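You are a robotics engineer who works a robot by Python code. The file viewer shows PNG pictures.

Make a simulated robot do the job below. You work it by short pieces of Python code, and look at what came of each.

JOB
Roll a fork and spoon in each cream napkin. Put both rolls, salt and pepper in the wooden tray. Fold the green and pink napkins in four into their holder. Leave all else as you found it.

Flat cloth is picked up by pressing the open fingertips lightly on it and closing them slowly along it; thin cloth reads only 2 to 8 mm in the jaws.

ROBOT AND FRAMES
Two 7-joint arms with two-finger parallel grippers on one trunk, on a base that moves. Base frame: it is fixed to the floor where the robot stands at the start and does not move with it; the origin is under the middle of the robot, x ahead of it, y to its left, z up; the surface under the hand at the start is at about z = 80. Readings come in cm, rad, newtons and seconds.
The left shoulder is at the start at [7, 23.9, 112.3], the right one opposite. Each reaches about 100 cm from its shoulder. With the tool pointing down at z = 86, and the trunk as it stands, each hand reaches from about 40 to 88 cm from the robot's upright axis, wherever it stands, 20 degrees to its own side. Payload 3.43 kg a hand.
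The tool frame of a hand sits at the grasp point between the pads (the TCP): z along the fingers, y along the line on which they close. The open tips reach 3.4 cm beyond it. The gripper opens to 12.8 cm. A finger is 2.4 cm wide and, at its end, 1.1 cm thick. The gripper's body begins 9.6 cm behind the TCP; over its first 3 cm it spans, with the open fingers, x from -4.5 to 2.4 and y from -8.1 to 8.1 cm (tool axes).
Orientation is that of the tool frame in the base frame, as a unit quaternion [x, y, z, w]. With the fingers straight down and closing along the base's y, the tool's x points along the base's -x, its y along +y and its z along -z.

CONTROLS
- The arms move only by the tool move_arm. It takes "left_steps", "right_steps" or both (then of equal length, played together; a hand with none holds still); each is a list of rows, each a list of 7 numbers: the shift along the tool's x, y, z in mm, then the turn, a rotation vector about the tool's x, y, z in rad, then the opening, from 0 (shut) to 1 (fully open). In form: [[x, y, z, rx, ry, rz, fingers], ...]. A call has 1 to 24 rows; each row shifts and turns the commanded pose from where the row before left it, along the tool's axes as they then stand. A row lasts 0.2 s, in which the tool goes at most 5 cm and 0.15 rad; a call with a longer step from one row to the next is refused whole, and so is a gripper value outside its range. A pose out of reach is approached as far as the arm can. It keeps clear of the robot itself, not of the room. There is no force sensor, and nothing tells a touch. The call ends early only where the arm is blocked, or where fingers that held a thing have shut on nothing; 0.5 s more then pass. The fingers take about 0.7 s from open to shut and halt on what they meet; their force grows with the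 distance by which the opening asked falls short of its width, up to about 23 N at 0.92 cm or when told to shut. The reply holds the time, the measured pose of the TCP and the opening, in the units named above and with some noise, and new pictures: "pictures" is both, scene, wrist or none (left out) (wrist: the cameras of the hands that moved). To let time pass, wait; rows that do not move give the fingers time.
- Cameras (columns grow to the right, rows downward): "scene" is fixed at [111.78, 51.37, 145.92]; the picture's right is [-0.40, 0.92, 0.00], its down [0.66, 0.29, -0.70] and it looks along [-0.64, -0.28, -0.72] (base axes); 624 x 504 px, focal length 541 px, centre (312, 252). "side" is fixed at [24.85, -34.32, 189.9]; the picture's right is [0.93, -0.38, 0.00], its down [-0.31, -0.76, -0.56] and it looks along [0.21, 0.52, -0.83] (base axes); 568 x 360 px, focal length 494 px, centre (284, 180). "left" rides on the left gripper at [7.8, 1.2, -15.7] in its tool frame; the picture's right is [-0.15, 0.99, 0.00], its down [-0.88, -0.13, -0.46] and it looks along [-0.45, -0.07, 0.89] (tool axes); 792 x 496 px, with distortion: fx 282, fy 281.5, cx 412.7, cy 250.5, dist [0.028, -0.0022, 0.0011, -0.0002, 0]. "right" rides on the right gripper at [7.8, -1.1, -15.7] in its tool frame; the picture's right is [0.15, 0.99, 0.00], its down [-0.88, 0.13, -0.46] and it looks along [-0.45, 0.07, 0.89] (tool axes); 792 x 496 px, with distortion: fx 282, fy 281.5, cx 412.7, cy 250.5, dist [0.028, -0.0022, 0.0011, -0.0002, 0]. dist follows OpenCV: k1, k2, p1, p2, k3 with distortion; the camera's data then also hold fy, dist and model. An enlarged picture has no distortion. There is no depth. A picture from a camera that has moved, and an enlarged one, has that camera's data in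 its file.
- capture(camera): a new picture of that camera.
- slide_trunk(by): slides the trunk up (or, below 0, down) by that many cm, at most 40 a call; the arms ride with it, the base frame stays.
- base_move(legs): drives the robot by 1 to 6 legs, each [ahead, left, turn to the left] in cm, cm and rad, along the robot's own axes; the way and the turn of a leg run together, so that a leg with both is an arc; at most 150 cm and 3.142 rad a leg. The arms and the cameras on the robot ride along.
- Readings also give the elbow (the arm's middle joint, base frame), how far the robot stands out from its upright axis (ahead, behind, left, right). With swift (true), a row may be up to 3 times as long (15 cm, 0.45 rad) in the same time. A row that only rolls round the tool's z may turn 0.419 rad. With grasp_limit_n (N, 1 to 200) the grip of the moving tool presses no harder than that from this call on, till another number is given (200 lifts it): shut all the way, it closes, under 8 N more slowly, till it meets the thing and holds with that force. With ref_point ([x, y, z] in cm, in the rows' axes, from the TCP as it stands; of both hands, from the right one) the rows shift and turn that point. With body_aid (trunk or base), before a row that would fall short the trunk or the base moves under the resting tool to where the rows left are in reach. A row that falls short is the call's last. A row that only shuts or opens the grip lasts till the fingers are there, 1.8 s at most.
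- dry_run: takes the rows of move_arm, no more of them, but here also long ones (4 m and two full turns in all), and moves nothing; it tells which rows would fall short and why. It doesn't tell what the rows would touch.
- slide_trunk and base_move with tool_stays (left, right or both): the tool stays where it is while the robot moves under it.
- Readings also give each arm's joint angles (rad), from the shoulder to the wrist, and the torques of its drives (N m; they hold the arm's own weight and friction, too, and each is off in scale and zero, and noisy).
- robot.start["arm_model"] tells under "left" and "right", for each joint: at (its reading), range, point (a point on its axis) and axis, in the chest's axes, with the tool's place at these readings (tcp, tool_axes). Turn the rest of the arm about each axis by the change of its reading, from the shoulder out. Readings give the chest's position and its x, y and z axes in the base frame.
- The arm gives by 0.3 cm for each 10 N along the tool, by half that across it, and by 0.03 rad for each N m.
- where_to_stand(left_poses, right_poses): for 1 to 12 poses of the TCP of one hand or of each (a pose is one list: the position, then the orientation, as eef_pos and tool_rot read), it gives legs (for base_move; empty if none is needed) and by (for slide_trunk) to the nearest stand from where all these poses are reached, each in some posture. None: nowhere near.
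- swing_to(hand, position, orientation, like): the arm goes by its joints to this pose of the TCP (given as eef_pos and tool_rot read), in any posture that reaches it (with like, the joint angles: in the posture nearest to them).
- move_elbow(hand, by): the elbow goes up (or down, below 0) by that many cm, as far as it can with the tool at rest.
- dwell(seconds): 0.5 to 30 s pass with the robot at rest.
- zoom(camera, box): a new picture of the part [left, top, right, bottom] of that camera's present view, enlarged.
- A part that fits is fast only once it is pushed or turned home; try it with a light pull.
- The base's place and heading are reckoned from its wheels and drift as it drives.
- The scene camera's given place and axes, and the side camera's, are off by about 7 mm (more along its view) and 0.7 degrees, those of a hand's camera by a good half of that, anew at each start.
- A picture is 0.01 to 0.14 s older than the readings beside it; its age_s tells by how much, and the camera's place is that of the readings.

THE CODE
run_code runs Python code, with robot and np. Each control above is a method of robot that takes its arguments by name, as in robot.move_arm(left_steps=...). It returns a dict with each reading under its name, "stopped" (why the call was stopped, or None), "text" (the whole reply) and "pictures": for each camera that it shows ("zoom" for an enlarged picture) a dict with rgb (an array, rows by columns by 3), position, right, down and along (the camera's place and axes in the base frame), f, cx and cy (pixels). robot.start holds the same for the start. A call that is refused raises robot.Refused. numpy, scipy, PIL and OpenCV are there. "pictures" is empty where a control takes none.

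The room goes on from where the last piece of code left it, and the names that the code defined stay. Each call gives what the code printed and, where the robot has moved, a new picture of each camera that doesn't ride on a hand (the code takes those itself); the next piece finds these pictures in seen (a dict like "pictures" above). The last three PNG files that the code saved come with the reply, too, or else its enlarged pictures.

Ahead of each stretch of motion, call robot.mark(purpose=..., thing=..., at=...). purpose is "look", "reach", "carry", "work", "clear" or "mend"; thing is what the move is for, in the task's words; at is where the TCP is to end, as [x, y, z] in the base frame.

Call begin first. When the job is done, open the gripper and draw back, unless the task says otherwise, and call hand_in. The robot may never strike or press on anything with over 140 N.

Request:
begin()

```text
The code runs in /workdir/runs/start0.
clock: 0.0
left_eef_pos: [43.72, 48.6, 103.1]
left_tool_rot: [-0.002, 1.0, 0.0, 0.001]
left_gripper_width: 12.8
left_joint angles: [2.527, 1.375, -2.227, 2.046, 1.845, -1.749, 0.641]
left_joint torques: [11.18, -12.99, 5.96, -3.71, 0.0, -0.13, -0.1]
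left_elbow: [14.9, 65.5, 120.0]
right_eef_pos: [58.28, -0.11, 103.01]
right_tool_rot: [0.001, 1.0, 0.0, 0.0]
right_gripper_width: 12.8
right_joint angles: [1.789, 0.272, -1.485, 1.618, -1.356, 1.702, -1.77]
right_joint torques: [31.68, -0.22, 12.0, -2.48, 0.03, 0.08, -0.23]
right_elbow: [48.1, -32.3, 121.7]
trunk travel left (down, up): [-60.3, 33.7]
robot x, y, heading: [0.19, 0.42, -0.001]
stands out: [63.0, 30.0, 74.0, 39.0]
chest position: [0.4, 0.2, 112.27]
chest axes: [[1.0, 0.0, -0.0036], [0.0, 1.0, -0.0018], [0.0036, 0.0018, 1.0]]
at 0 s; pictures: scene, side
```

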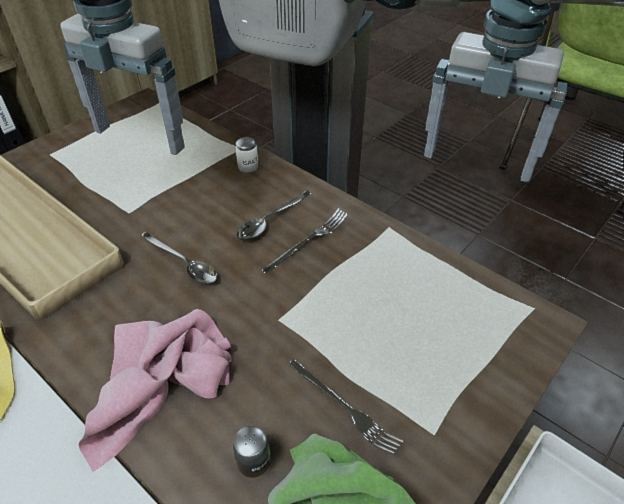

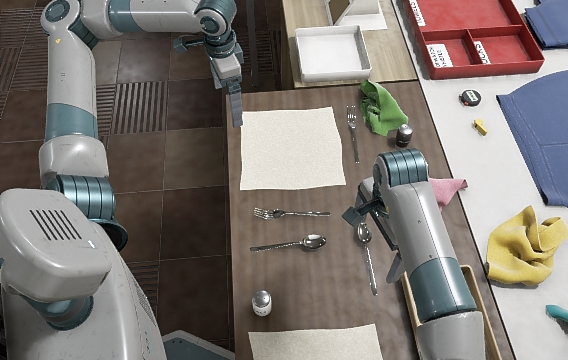

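```python
from PIL import Image
import json
print(robot.start.keys())
for k,v in robot.start.items():
    if k not in ('pictures','text'): print(k, v)
P={}
for c in ['scene','side','left','right']:
    r=robot.capture(camera=c)
    P[c]=r['pictures'][c]
    print(c,{k:v for k,v in P[c].items() if k!='rgb'})
Image.fromarray(P['left']['rgb']).resize((1584,992),Image.LANCZOS).save('l.png')
Image.fromarray(P['right']['rgb']).resize((1584,992),Image.LANCZOS).save('r.png')
```

```text
dict_keys(['stopped', 'text', 'clock', 'left_eef_pos', 'left_tool_rot', 'left_gripper_width', 'left_joint angles', 'left_joint torques', 'left_elbow', 'right_eef_pos', 'right_tool_rot', 'right_gripper_width', 'right_joint angles', 'right_joint torques', 'right_elbow', 'trunk travel left (down, up)', 'robot x, y, heading', 'stands out', 'chest position', 'chest axes', 'pictures', 'arm_model'])
stopped None
clock 0.0
left_eef_pos [43.72, 48.6, 103.1]
left_tool_rot [-0.002, 1.0, 0.0, 0.001]
left_gripper_width 12.8
left_joint angles [2.527, 1.375, -2.227, 2.046, 1.845, -1.749, 0.641]
left_joint torques [11.18, -12.99, 5.96, -3.71, 0.0, -0.13, -0.1]
left_elbow [14.9, 65.5, 120.0]
right_eef_pos [58.28, -0.11, 103.01]
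right_tool_rot [0.001, 1.0, 0.0, 0.0]
right_gripper_width 12.8
right_joint angles [1.789, 0.272, -1.485, 1.618, -1.356, 1.702, -1.77]
right_joint torques [31.68, -0.22, 12.0, -2.48, 0.03, 0.08, -0.23]
right_elbow [48.1, -32.3, 121.7]
trunk travel left (down, up) [-60.3, 33.7]
robot x, y, heading [0.19, 0.42, -0.001]
stands out [63.0, 30.0, 74.0, 39.0]
chest position [0.4, 0.2, 112.27]
chest axes [[1.0, 0.0, -0.0036], [0.0, 1.0, -0.0018], [0.0036, 0.0018, 1.0]]
arm_model {'left': {'at': [2.52793, 1.37532, -2.22721, 2.04605, 1.84516, -1.74847, 0.63966], 'range': [[-1.15192, 2.96706], [-0.40143, 2.56563], [-2.56563, 2.56563], [0.03491, 2.51327], [-2.86234, 2.86234], [-2.00713, 2.00713], [-3.00197, 3.00197]], 'point': [[6.6, 16.13, 0.09], [6.6, 23.74, 0.1], [8.03, 36.34, 2.17], [14.45, 65.25, 7.94], [24.69, 61.55, 10.79], [42.77, 48.14, 14.95], [42.82, 48.16, 9.45]], 'axis': [[0.0, -1.0, -0.0018], [-0.8197, -0.001, 0.5729], [-0.1113, -0.9807, -0.161], [0.3064, 0.1203, -0.9443], [-0.7897, 0.586, -0.1816], [-0.5946, -0.8039, -0.0084], [-0.0089, -0.0038, 1.0]], 'slides': [False, False, False, False, False, False, False], 'tcp': [42.98, 48.23, -8.65], 'tool_axes': [[-1.0, -0.0028, -0.0089], [-0.0028, 1.0, 0.0038], [0.0089, 0.0038, -1.0]]}, 'right': {'at': [1.78914, 0.27157, -1.48458, 1.61862, -1.35542, 1.701, -1.77011], 'range': [[-1.15192, 2.96706], [-0.40143, 2.56563], [-2.56563, 2.56563], [0.03491, 2.51327], [-2.86234, 2.86234], [-2.00713, 2.00713], [-3.00197, 3.00197]], 'point': [[6.6, -16.53, 0.03], [6.6, -24.15, 0.02], [18.67, -27.6, 2.73], [47.64, -32.52, 9.55], [52.86, -22.79, 11.71], [57.36, -0.56, 14.78], [57.4, -0.54, 9.28]], 'axis': [[0.0, -1.0, -0.0018], [0.22, 0.0018, -0.9755], [0.9397, -0.2687, 0.2115], [-0.2418, -0.0847, 0.9666], [0.1965, 0.9713, 0.1343], [-0.9799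, 0.1992, -0.0066], [0.0074, 0.0032, -1.0]], 'slides': [False, False, False, False, False, False, False], 'tcp': [57.54, -0.48, -8.82], 'tool_axes': [[-1.0, 0.0013, -0.0074], [0.0012, 1.0, 0.0032], [0.0074, 0.0032, -1.0]]}}
scene {'position': array([111.78,  51.37, 145.92]), 'right': array([-0.3994,  0.9168,  0.    ]), 'down': array([ 0.6556,  0.2856, -0.699 ]), 'along': array([-0.6409, -0.2792, -0.7151]), 'f': 540.9, 'cx': 312.0, 'cy': 252.0, 'age_s': 0.105}
side {'position': array([ 24.85, -34.32, 189.9 ]), 'right': array([ 0.9253, -0.3793,  0.    ]), 'down': array([-0.3131, -0.7637, -0.5645]), 'along': array([ 0.2141,  0.5224, -0.8254]), 'f': 494.5, 'cx': 284.0, 'cy': 180.0, 'age_s': 0.112}
left {'position': array([ 35.82,  49.66, 118.76]), 'right': array([0.1436, 0.9896, 0.0016]), 'down': array([ 0.8811, -0.1286,  0.4551]), 'along': array([ 0.4505, -0.064 , -0.8904]), 'f': 282.0, 'cx': 412.7, 'cy': 250.5, 'fy': 281.5, 'dist': array([ 0.028 , -0.0022,  0.0011, -0.0002,  0.    ]), 'model': 'radial', 'age_s': 0.096}
right {'position': array([ 50.47,  -1.26, 118.71]), 'right': array([-0.1452,  0.9894,  0.0011]), 'down': array([0.8816, 0.1288, 0.4542]), 'along': array([ 0.4492,  0.067 , -0.891 ]), 'f': 282.0, 'cx': 412.7, 'cy': 250.5, 'fy': 281.5, 'dist': array([ 0.028 , -0.0022,  0.0011, -0.0002,  0.    ]), 'model': 'radial', 'age_s': 0.091}
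at 0 s; pictures: l.png, r.png
```

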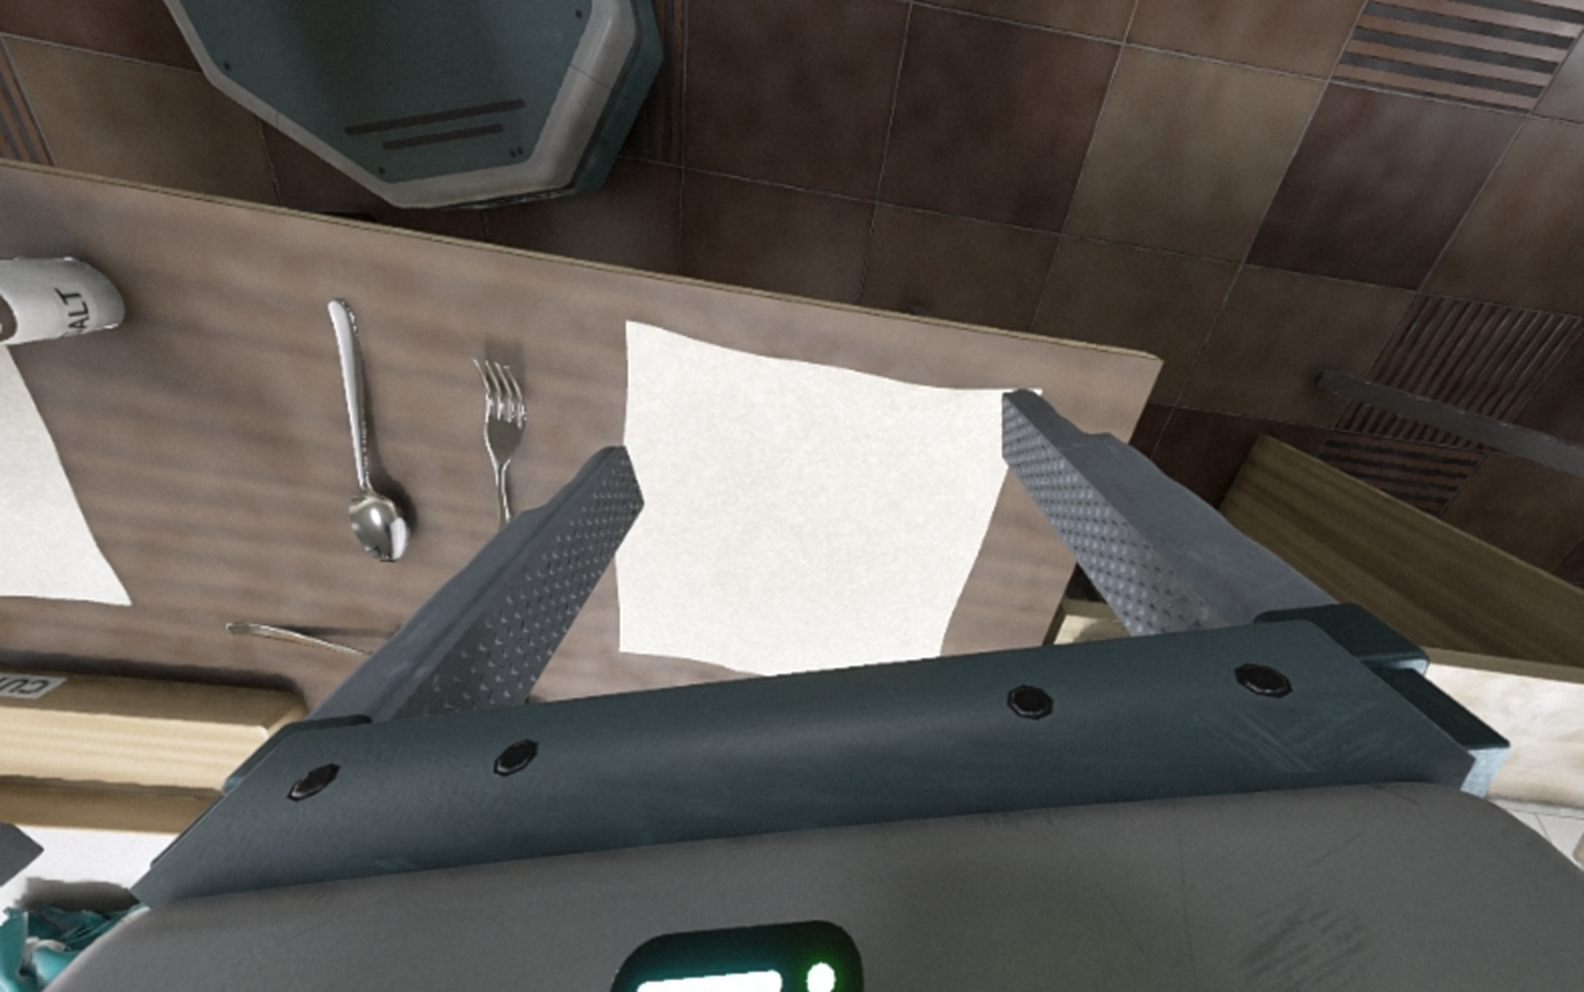

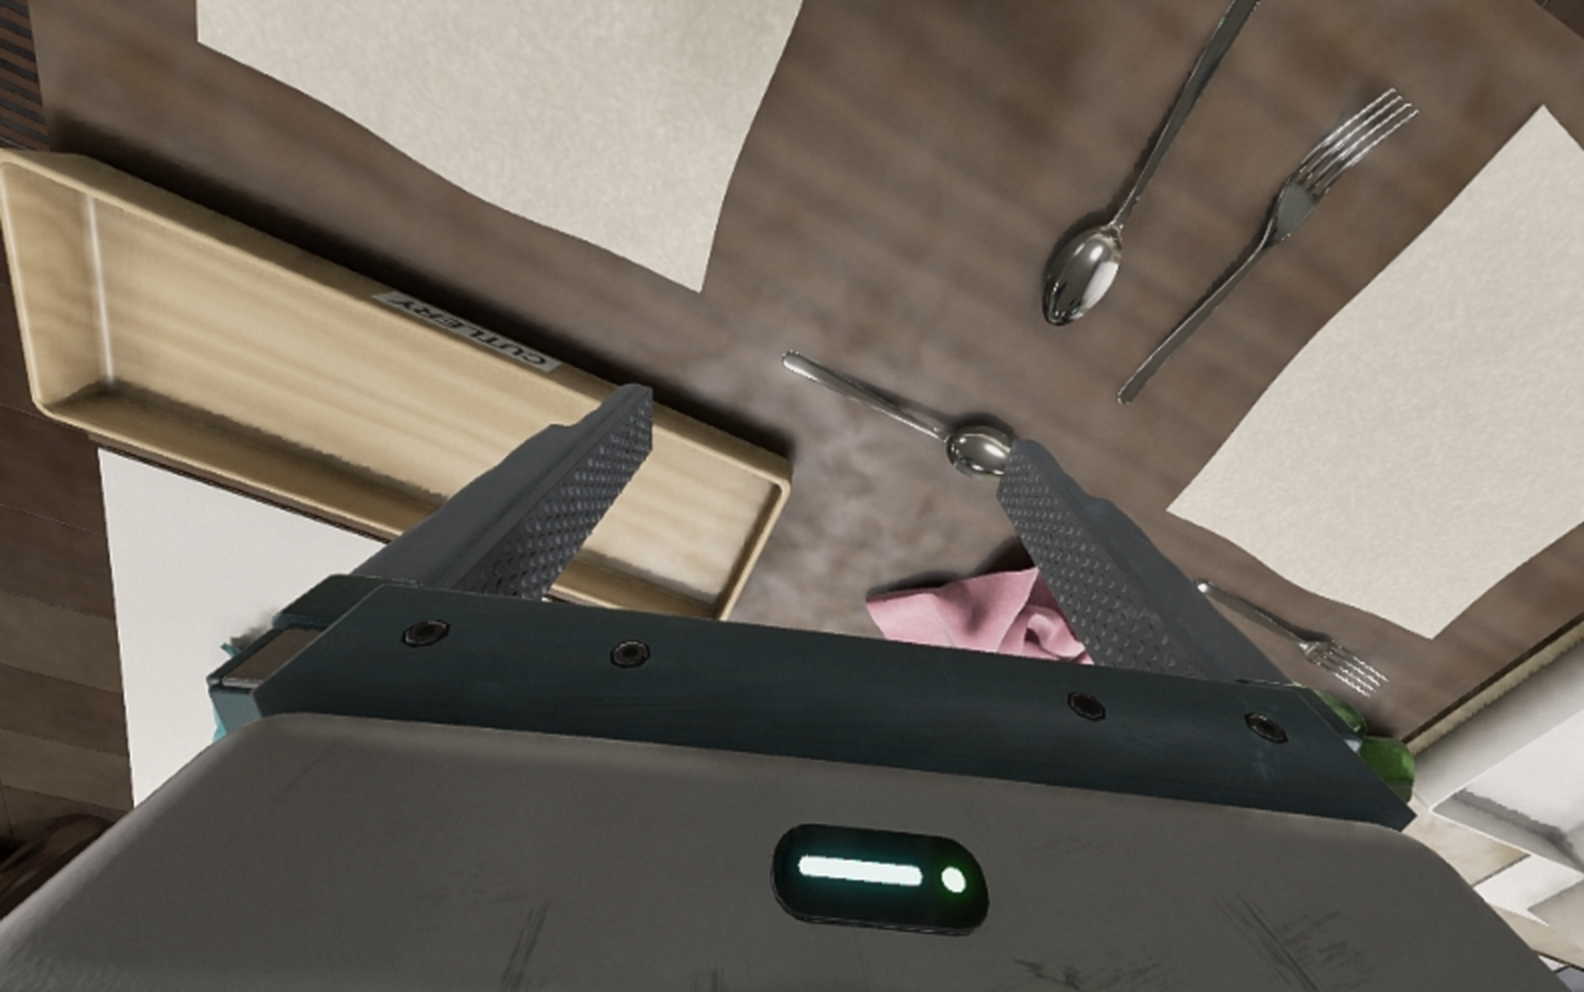

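```python
r=robot.zoom(camera='side',box=[270,0,440,110]); Z1=r['pictures']['zoom']; print({k:v for k,v in Z1.items() if k!='rgb'},Z1['rgb'].shape)
Image.fromarray(Z1['rgb']).save('z1.png')
Image.fromarray(P['side']['rgb']).resize((1704,1080),Image.LANCZOS).save('s.png')
Image.fromarray(P['scene']['rgb']).resize((1560,1260),Image.LANCZOS).save('sc.png')
```

```text
{'position': array([ 24.85, -34.32, 189.9 ]), 'right': array([ 0.9253, -0.3793,  0.    ]), 'down': array([-0.3131, -0.7637, -0.5645]), 'along': array([ 0.2141,  0.5224, -0.8254]), 'f': 1618.5, 'cx': 51.6, 'cy': 589.1, 'age_s': 0.112} (360, 568, 3)
at 0 s; pictures: z1.png, s.png, sc.png
```

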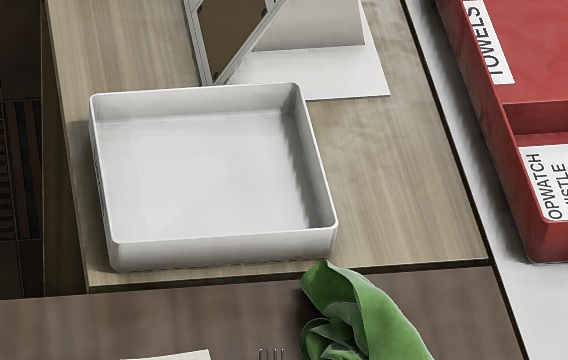

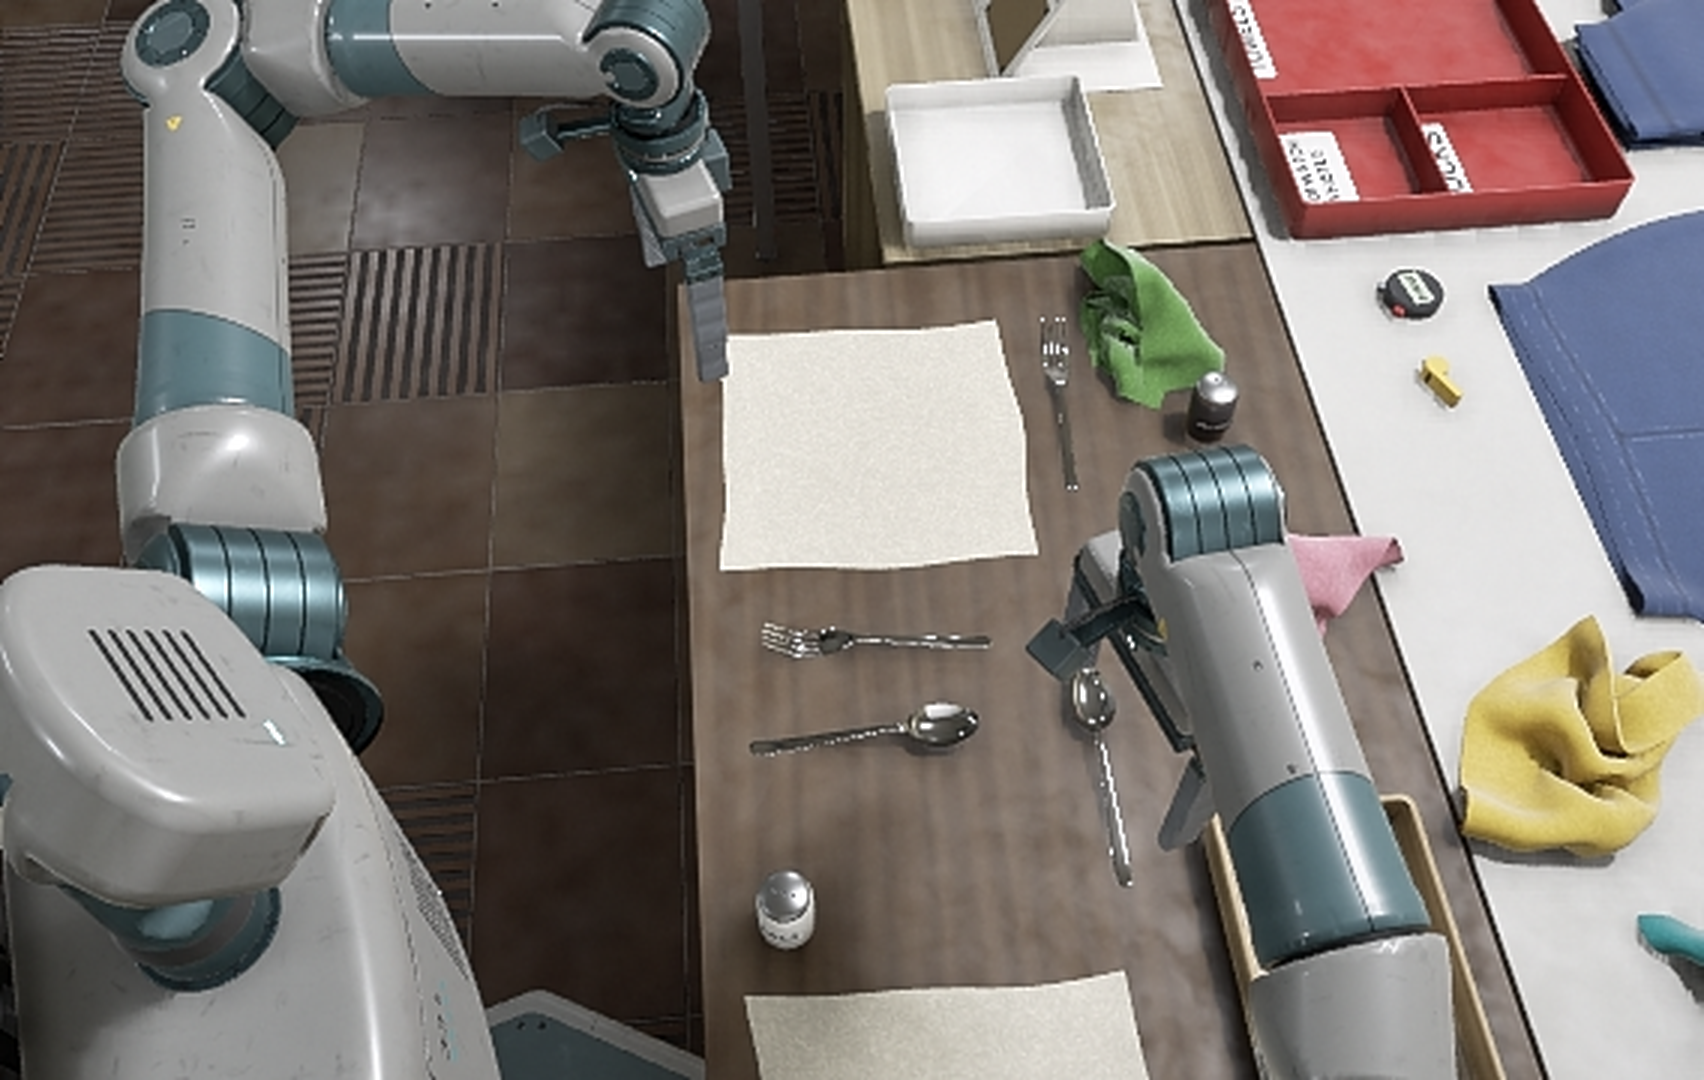

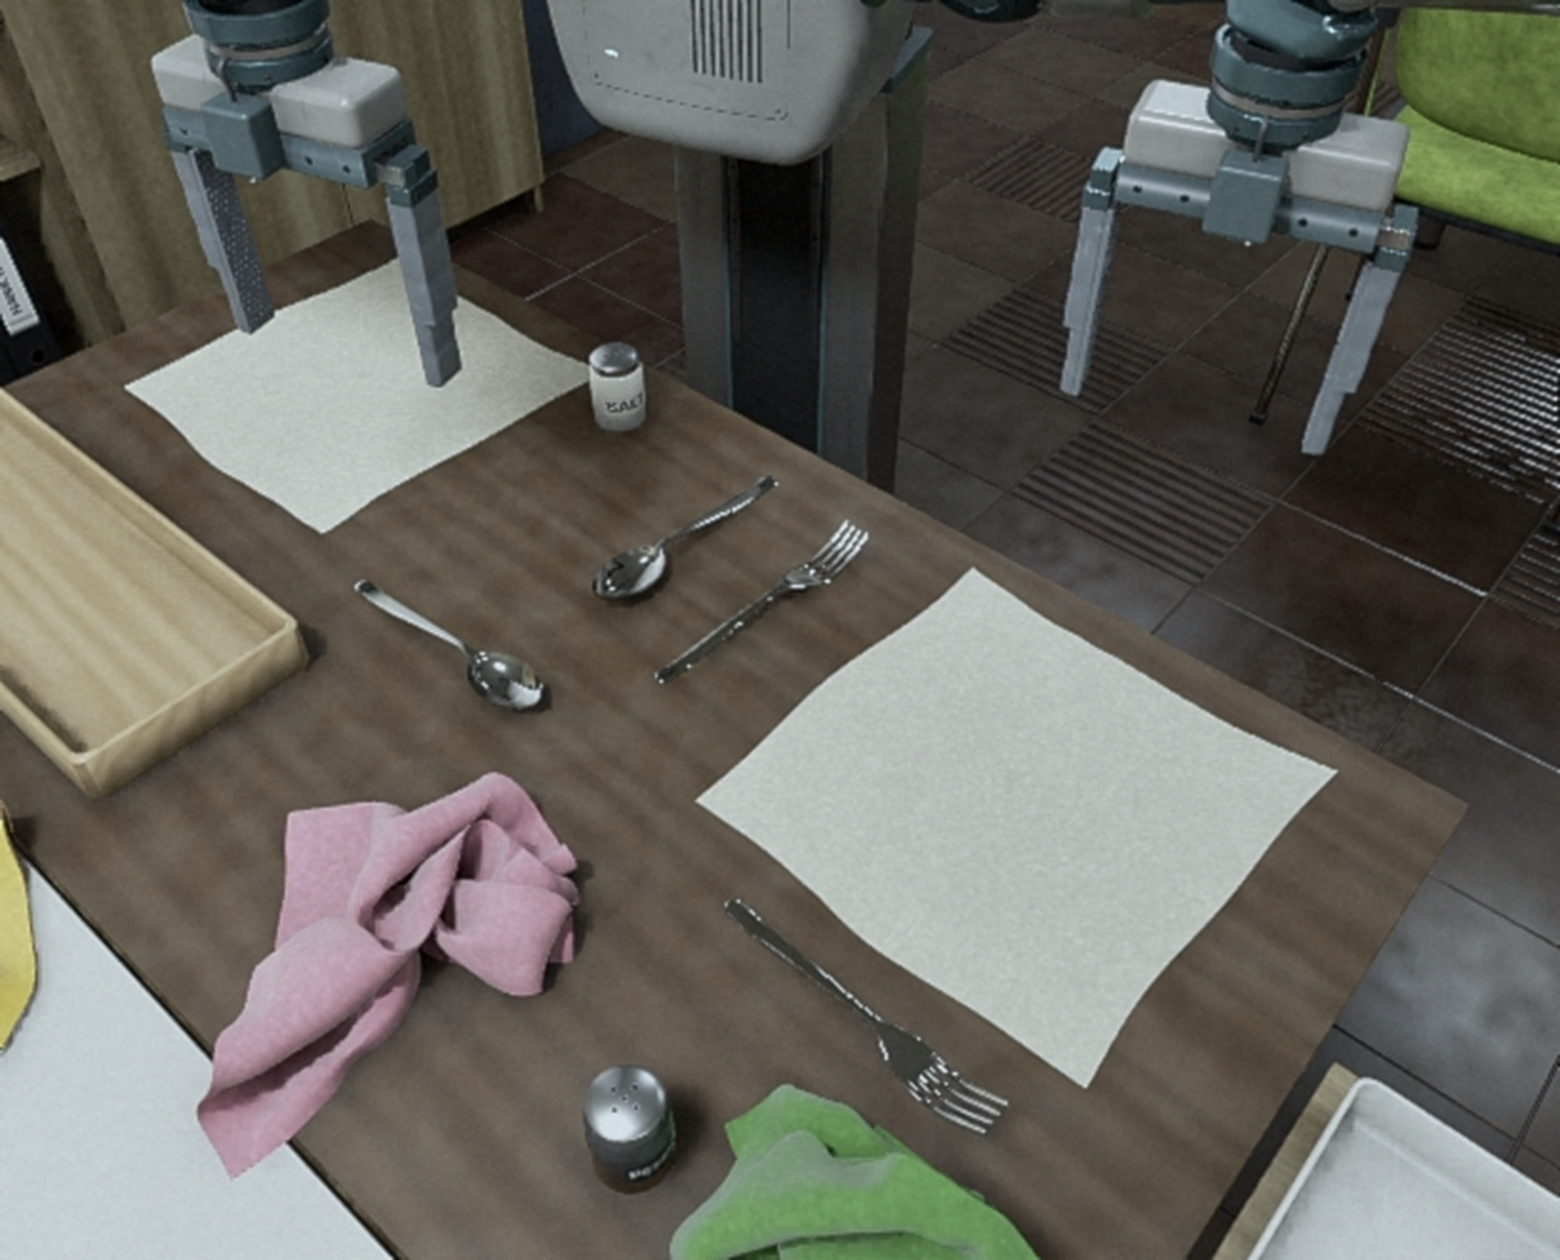

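```python
import cv2
from scipy.spatial.transform import Rotation as Rot, Slerp
from PIL import ImageDraw
def camR(c): return np.array([c['right'],c['down'],c['along']],float)
def proj(c,X):
    X=np.atleast_2d(np.asarray(X,float))
    q=(X-np.asarray(c['position']))@camR(c).T
    x=q[:,0]/q[:,2]; y=q[:,1]/q[:,2]
    if c.get('dist') is not None:
        k1,k2,p1,p2,k3=c['dist']; r2=x*x+y*y
        rad=1+k1*r2+k2*r2**2+k3*r2**3
        xd=x*rad+2*p1*x*y+p2*(r2+2*x*x); yd=y*rad+p1*(r2+2*y*y)+2*p2*x*y
        bad=r2>4.5
        x,y=xd,yd
        x=np.where(bad,-99,x)
    x=np.where(q[:,2]<=0,-99,x)
    return np.stack([c['f']*x+c['cx'],c.get('fy',c['f'])*y+c['cy']],1)
def ray(c,u,v):
    if c.get('dist') is not None:
        K=np.array([[c['f'],0,c['cx']],[0,c.get('fy',c['f']),c['cy']],[0,0,1]])
        p=cv2.undistortPoints(np.array([[[u,v]]],float),K,np.asarray(c['dist'],float))[0,0]
    else: p=[(u-c['cx'])/c['f'],(v-c['cy'])/c['f']]
    d=camR(c).T@np.array([p[0],p[1],1.]); return d/np.linalg.norm(d)
def onz(c,u,v,z=80.):
    d=ray(c,u,v); o=np.asarray(c['position']); return o+d*(z-o[2])/d[2]
def tri(obs):
    A=np.zeros((3,3)); b=np.zeros(3)
    for c,u,v in obs:
        d=ray(c,u,v); M=np.eye(3)-np.outer(d,d); A+=M; b+=M@np.asarray(c['position'])
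    X=np.linalg.solve(A,b)
    res=[np.linalg.norm(np.cross(X-c['position'],ray(c,u,v))) for c,u,v in obs]
    return X,np.round(res,2)
def ortho(c,xr,yr,z=80.,s=10,grid=5,name=None,pts=None):
    # picture: up=+x, left=+y
    xs=np.arange(xr[1],xr[0],-1/s); ys=np.arange(yr[1],yr[0],-1/s)
    XX,YY=np.meshgrid(xs,ys,indexing='ij')
    uv=proj(c,np.stack([XX.ravel(),YY.ravel(),np.full(XX.size,z)],1)).astype(np.float32)-0.5
    im=cv2.remap(c['rgb'],uv[:,0].reshape(XX.shape),uv[:,1].reshape(XX.shape),cv2.INTER_CUBIC)
    I=Image.fromarray(im); d=ImageDraw.Draw(I,'RGBA')
    if grid:
        for x in np.arange(np.ceil(xr[0]/grid)*grid,xr[1],grid):
            r=(xr[1]-x)*s; d.line([(0,r),(I.width,r)],fill=(0,255,255,70)); d.text((2,r+1),'%g'%x,fill=(255,255,0,255))
        for y in np.arange(np.ceil(yr[0]/grid)*grid,yr[1],grid):
            r=(yr[1]-y)*s; d.line([(r,0),(r,I.height)],fill=(0,255,255,70)); d.text((r+2,2),'%g'%y,fill=(255,255,0,255))
    if pts is not None:
        for p in pts:
            a,b=(yr[1]-p[1])*s,(xr[1]-p[0])*s; d.ellipse([a-3,b-3,a+3,b+3],outline=(255,0,0,255))
    if name: I.save(name)
    return I
ortho(P['side'],(15,135),(-45,105),name='o1.png')
ortho(P['scene'],(15,135),(-45,105),name='o2.png')
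ortho(P['right'],(15,135),(-45,105),name='o3.png')
```

```text
at 0 s; pictures: o1.png, o2.png, o3.png
```

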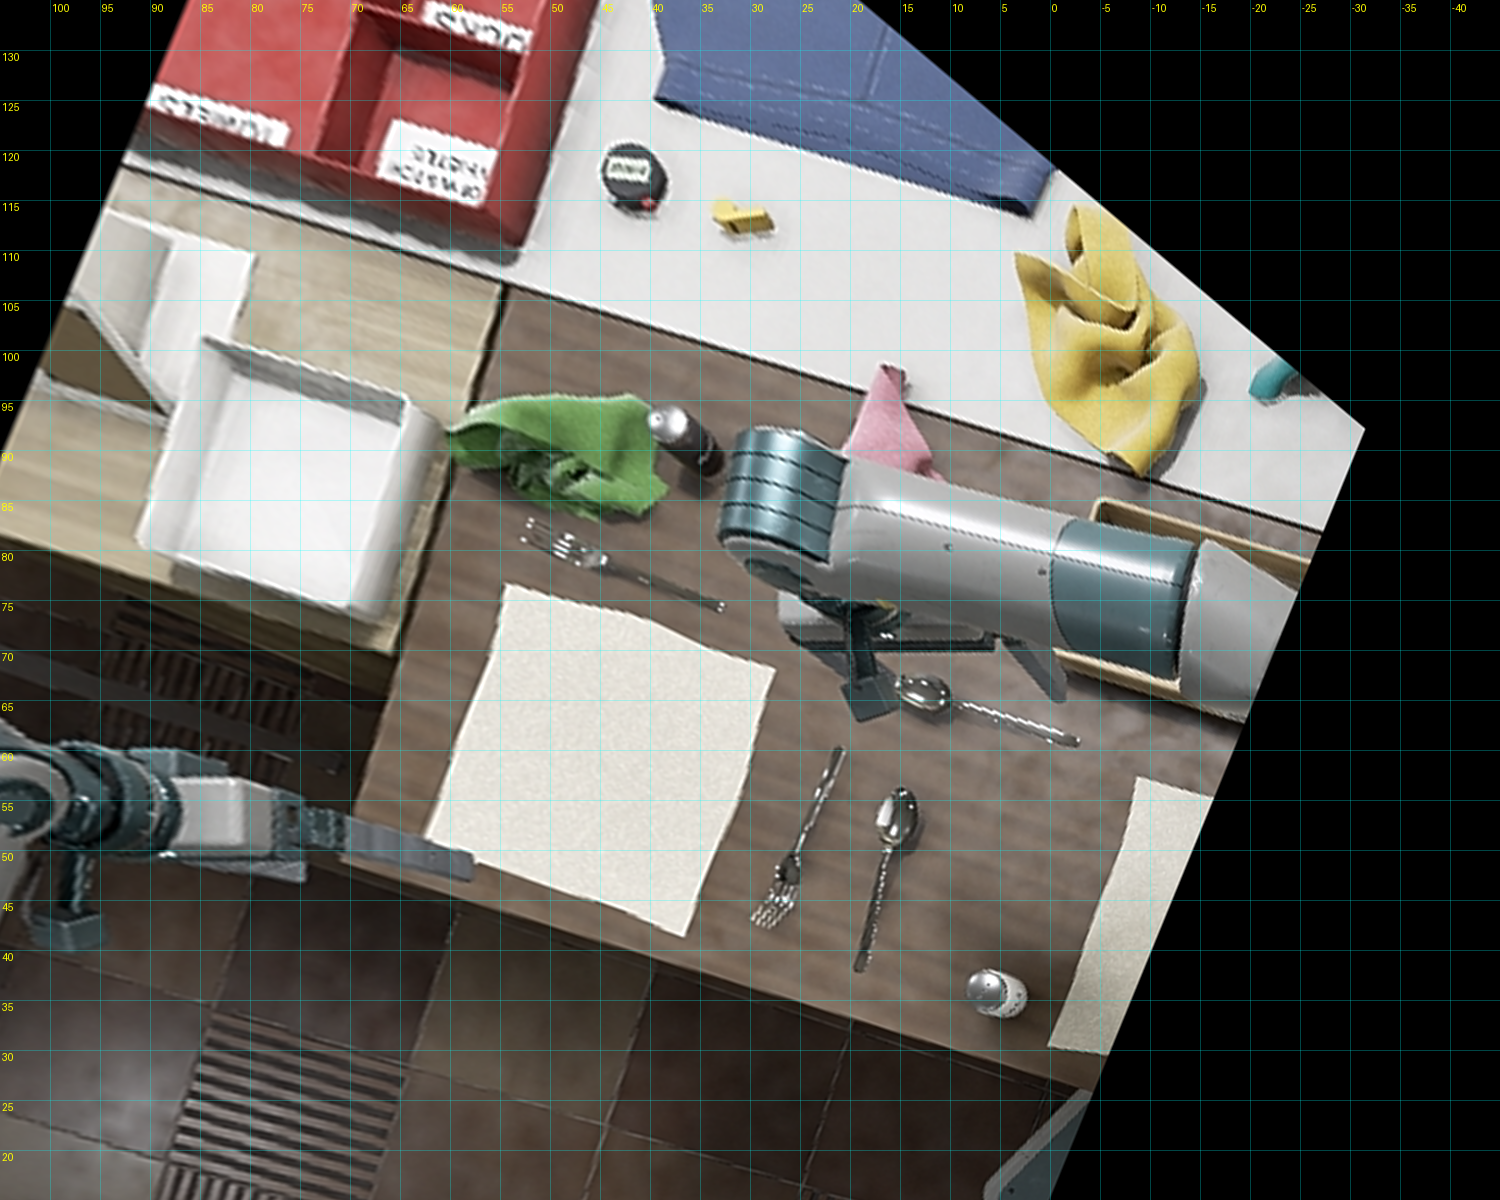

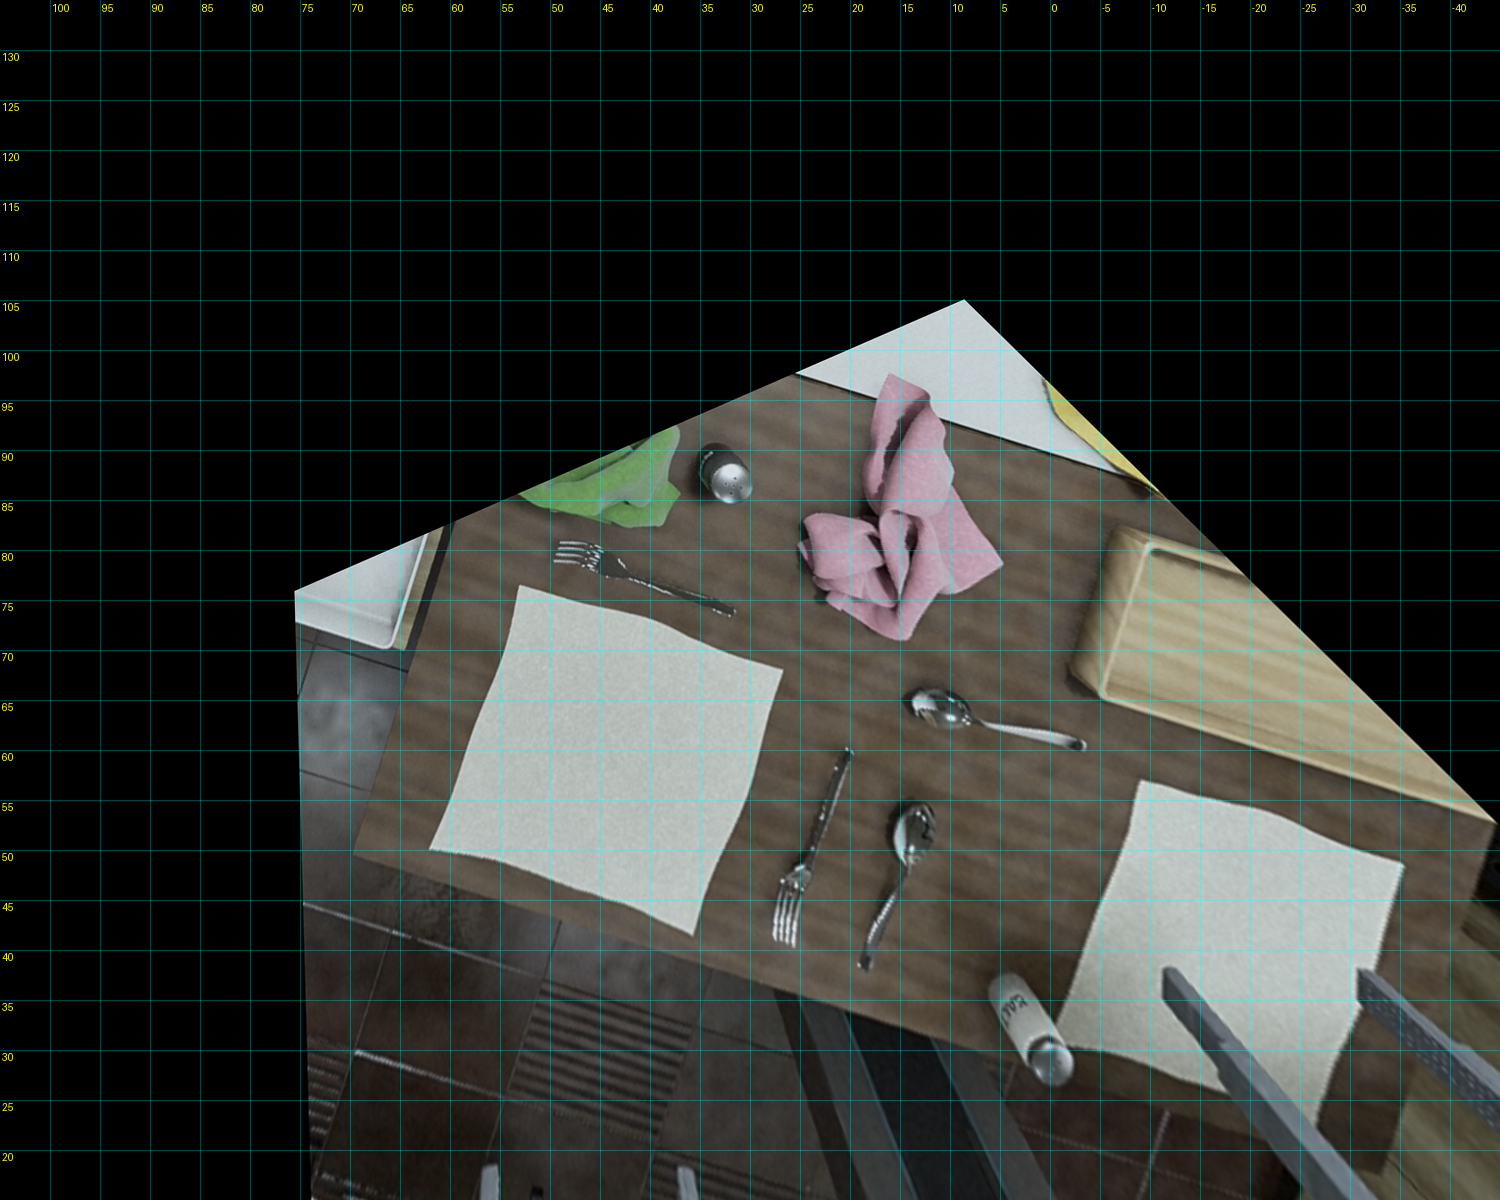

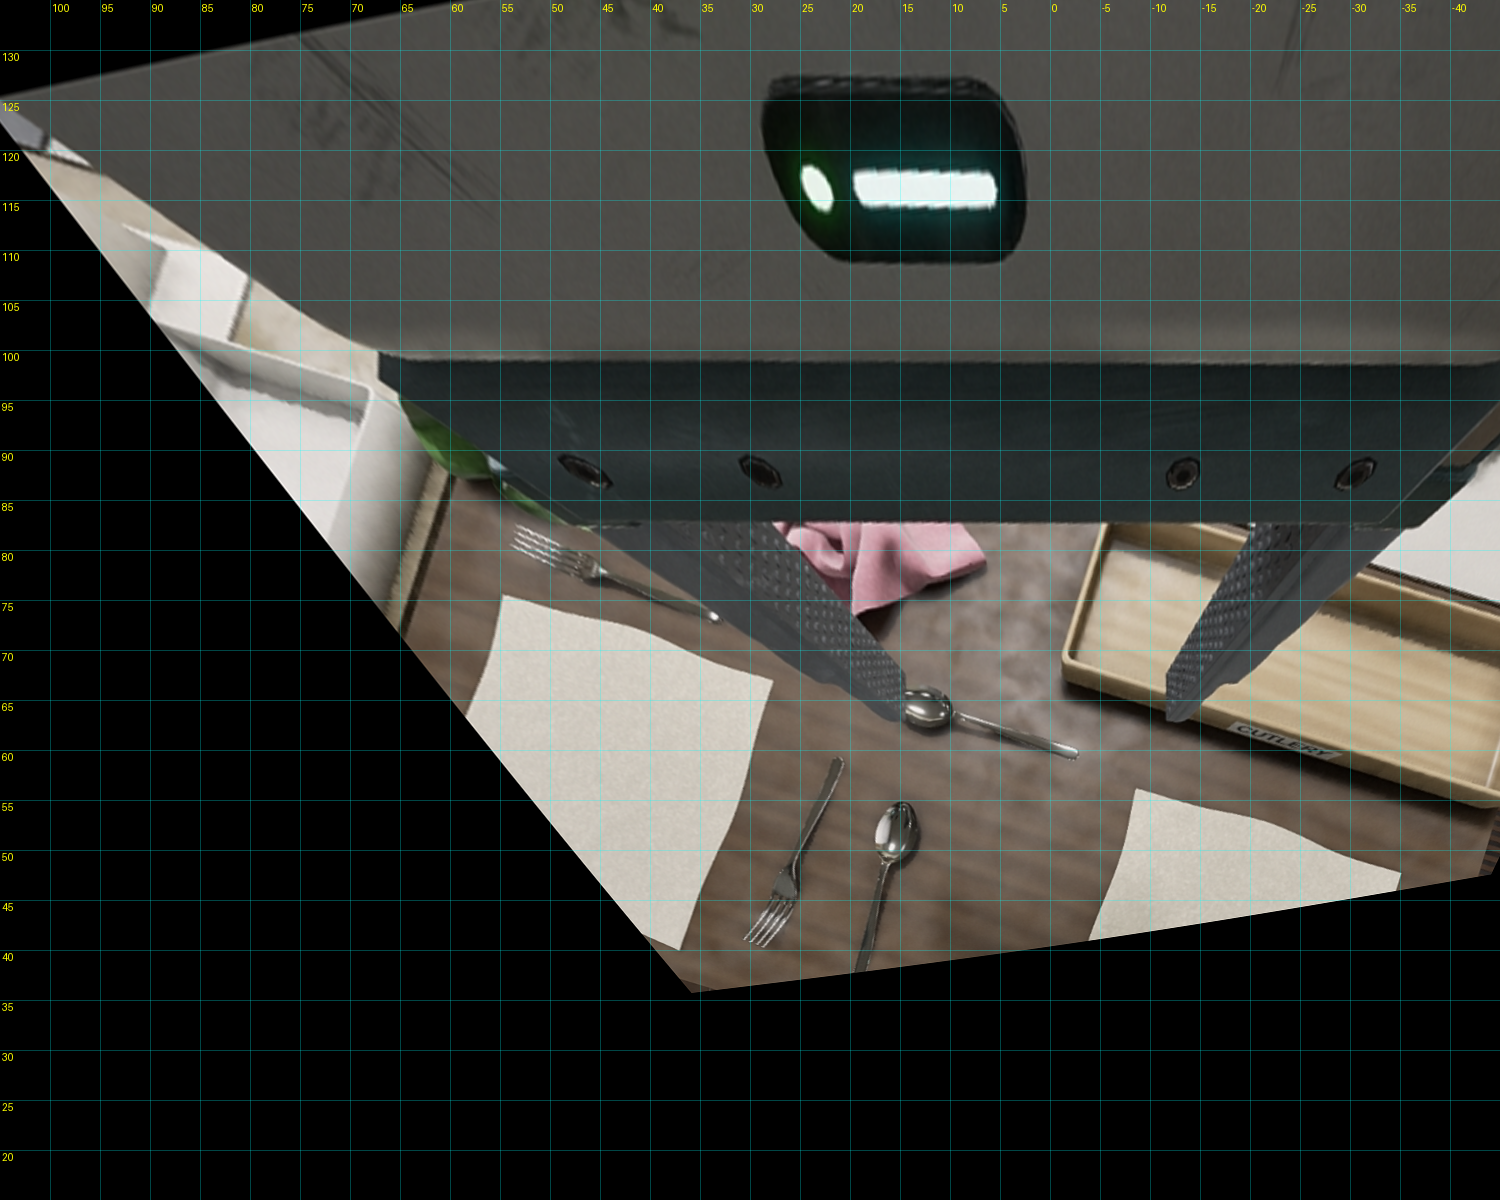

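```python
import time,datetime
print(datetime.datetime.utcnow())
def zoom(cam,box,name=None,up=2):
    z=robot.zoom(camera=cam,box=list(box))['pictures']['zoom']
    if name:
        I=Image.fromarray(z['rgb']); I.resize((I.width*up,I.height*up),Image.LANCZOS).save(name)
    return z
Za=zoom('scene',[130,170,360,300],'z1.png')
Zb=zoom('scene',[60,290,420,504],'z2.png')
Zc=zoom('side',[280,0,400,76],'z3.png')
for z in (Za,Zb,Zc): print(z['rgb'].shape,z['f'],z['cx'],z['cy'])
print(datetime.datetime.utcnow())
```

```text
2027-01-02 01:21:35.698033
(504, 624, 3) 1467.4 493.8 298.1
(504, 624, 3) 937.5 436.8 67.2
(360, 568, 3) 2340.9 18.9 852.0
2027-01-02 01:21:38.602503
at 0 s; pictures: z1.png, z2.png, z3.png
```

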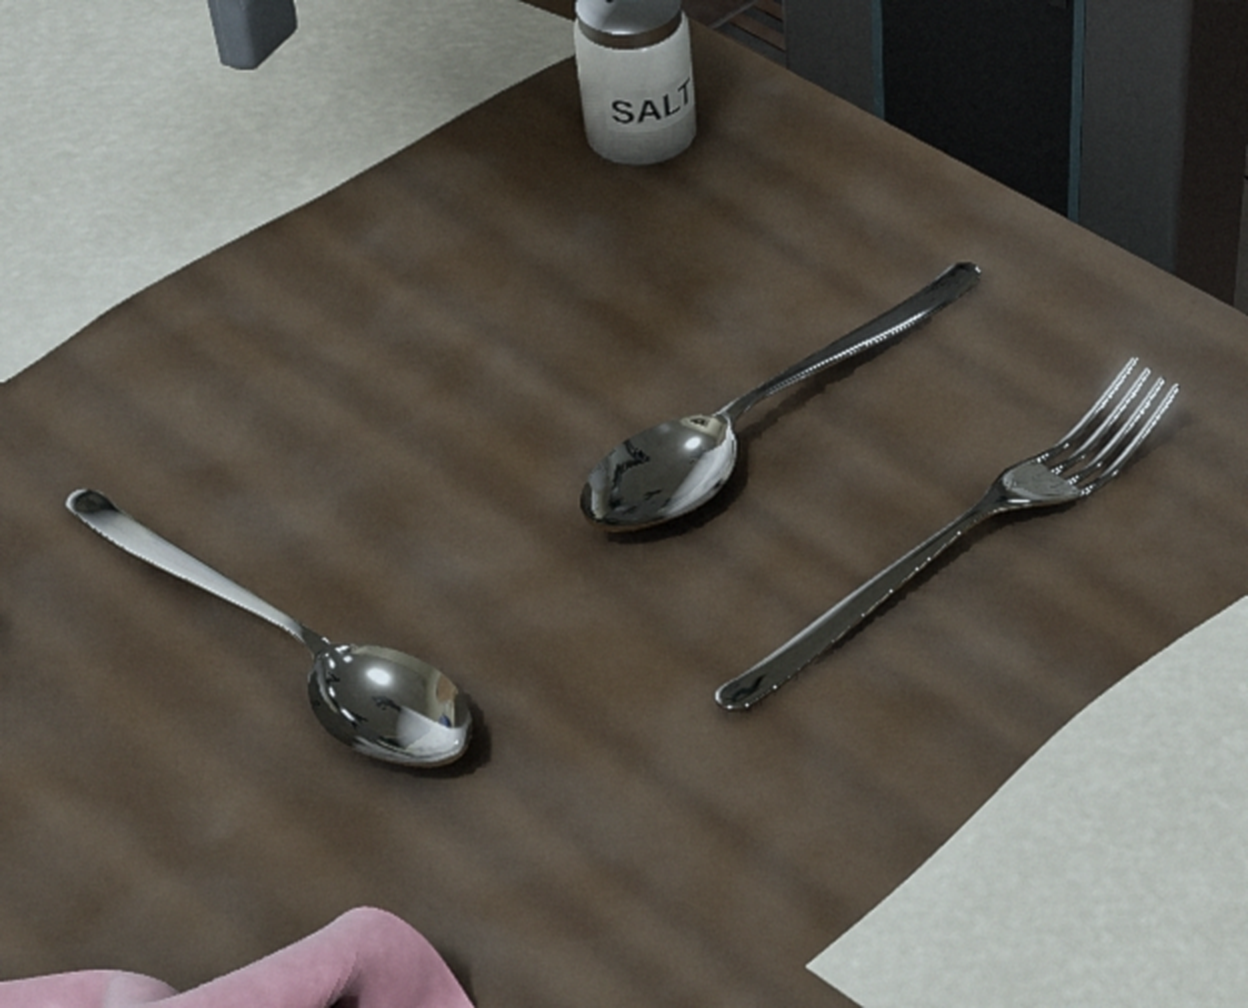

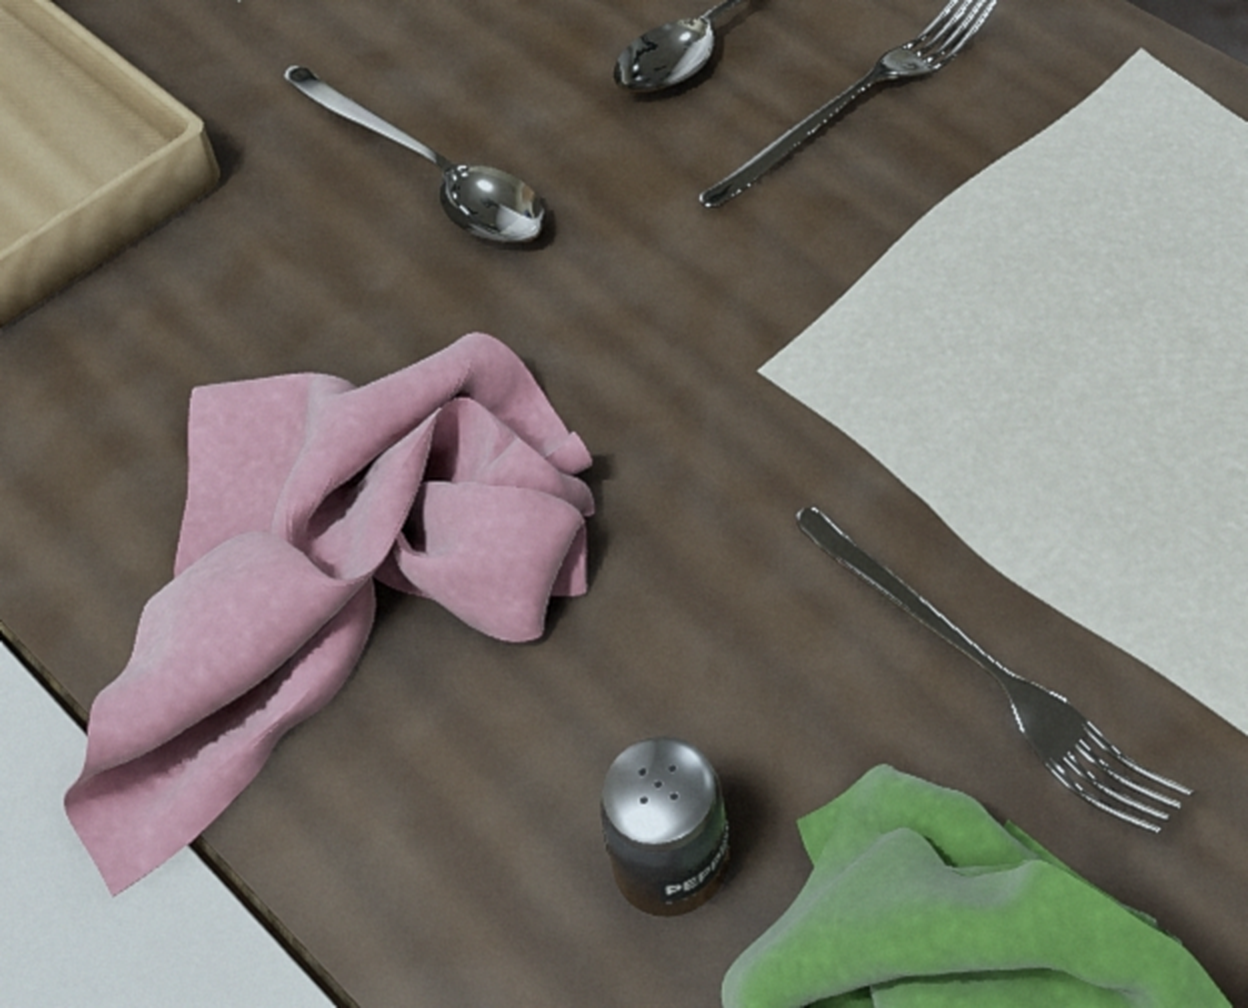

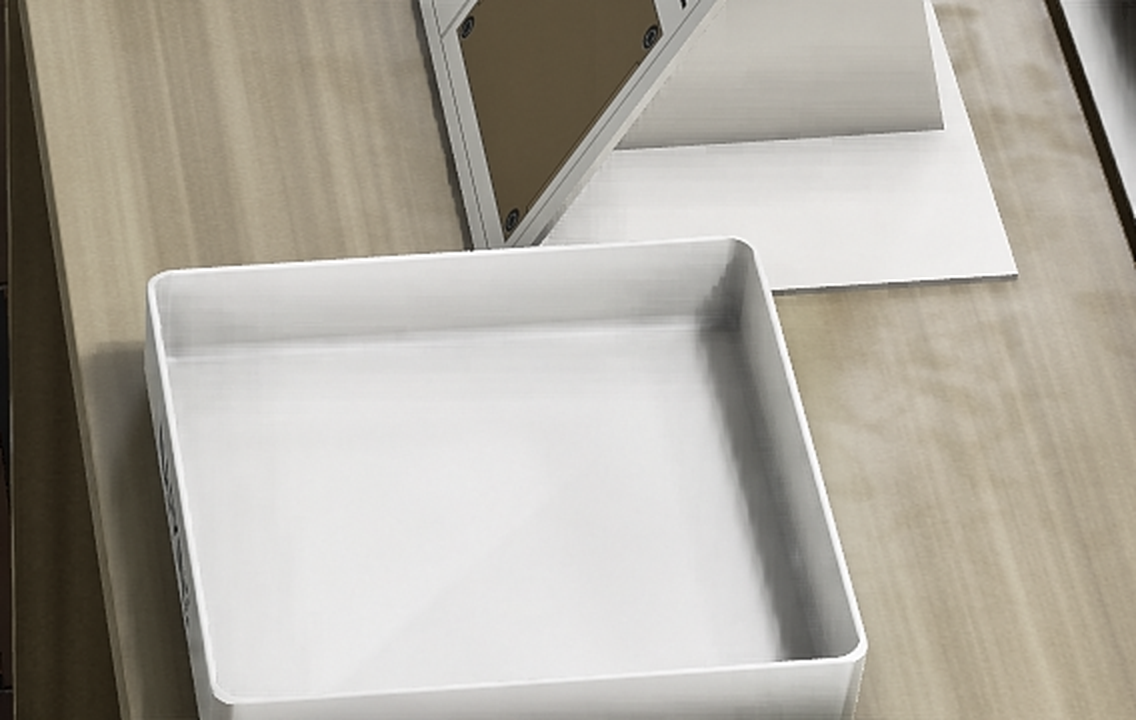

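```python
TH=np.radians(-17.5)
RT=Rot.from_euler('z',TH).as_matrix()   # table->base
def T2B(p): return np.asarray(p,float)@RT.T
def B2T(p): return np.asarray(p,float)@RT
SZ={'scene':(624,504),'side':(568,360),'left':(792,496),'right':(792,496)}
def zoom_at(cam,X,mag=6,c=None):
    c=c or P[cam]
    u,v=proj(c,X)[0]; W,H=SZ[cam]; w,h=W/mag,H/mag
    l=min(max(u-w/2,0),W-w); t=min(max(v-h/2,0),H-h)
    return zoom(cam,[int(l),int(t),int(l+w),int(t+h)])
cor={'A0':(50,62,80),'A1':(41.5,36,80),'A2':(68,27.5,80),'A3':(76.5,53.5,80),'B0':(30.5,0,80),'B1':(57,-9,80),'B2':(48.5,-35.3,80)}
vis={'scene':['A0','A1','A2','A3','B1','B2'],'side':['A1','A2','A3','B0','B1'],'left':['A0','A1','A2','B1'],'right':['A1','A2','A3','B1','B2']}
ZC={}
tiles=[]
for cam in vis:
    for k in vis[cam]:
        z=zoom_at(cam,cor[k],4); ZC[cam,k]=z
        u,v=proj(z,cor[k])[0]
        print(cam,k,z['rgb'].shape,round(u),round(v),z['f'])
```

```text
scene A0 (504, 624, 3) 313 254 2163.5
scene A1 (504, 624, 3) 313 254 2163.5
scene A2 (504, 624, 3) 316 255 2163.5
scene A3 (504, 624, 3) 314 253 2163.5
scene B1 (504, 624, 3) 313 253 2163.5
scene B2 (504, 624, 3) 200 254 2163.5
side A1 (360, 568, 3) 286 183 1978.2
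side A2 (360, 568, 3) 286 184 1978.2
side A3 (360, 568, 3) 286 184 1978.2
side B0 (360, 568, 3) 288 253 1978.2
side B1 (360, 568, 3) 288 223 1978.2
left A0 (498, 792, 3) 403 249 1133.7
left A1 (498, 792, 3) 394 250 1137.4
left A2 (498, 792, 3) 397 253 1138.1
left B1 (498, 792, 3) 293 246 1152.2
right A1 (498, 792, 3) 623 255 1145.5
right A2 (498, 792, 3) 405 252 1134.4
right A3 (498, 792, 3) 450 250 1145.5
right B1 (498, 792, 3) 395 249 1137.4
right B2 (498, 792, 3) 389 124 1147.8
at 0 s; pictures: 027_zoom.png, 028_zoom.png, 029_zoom.png
```

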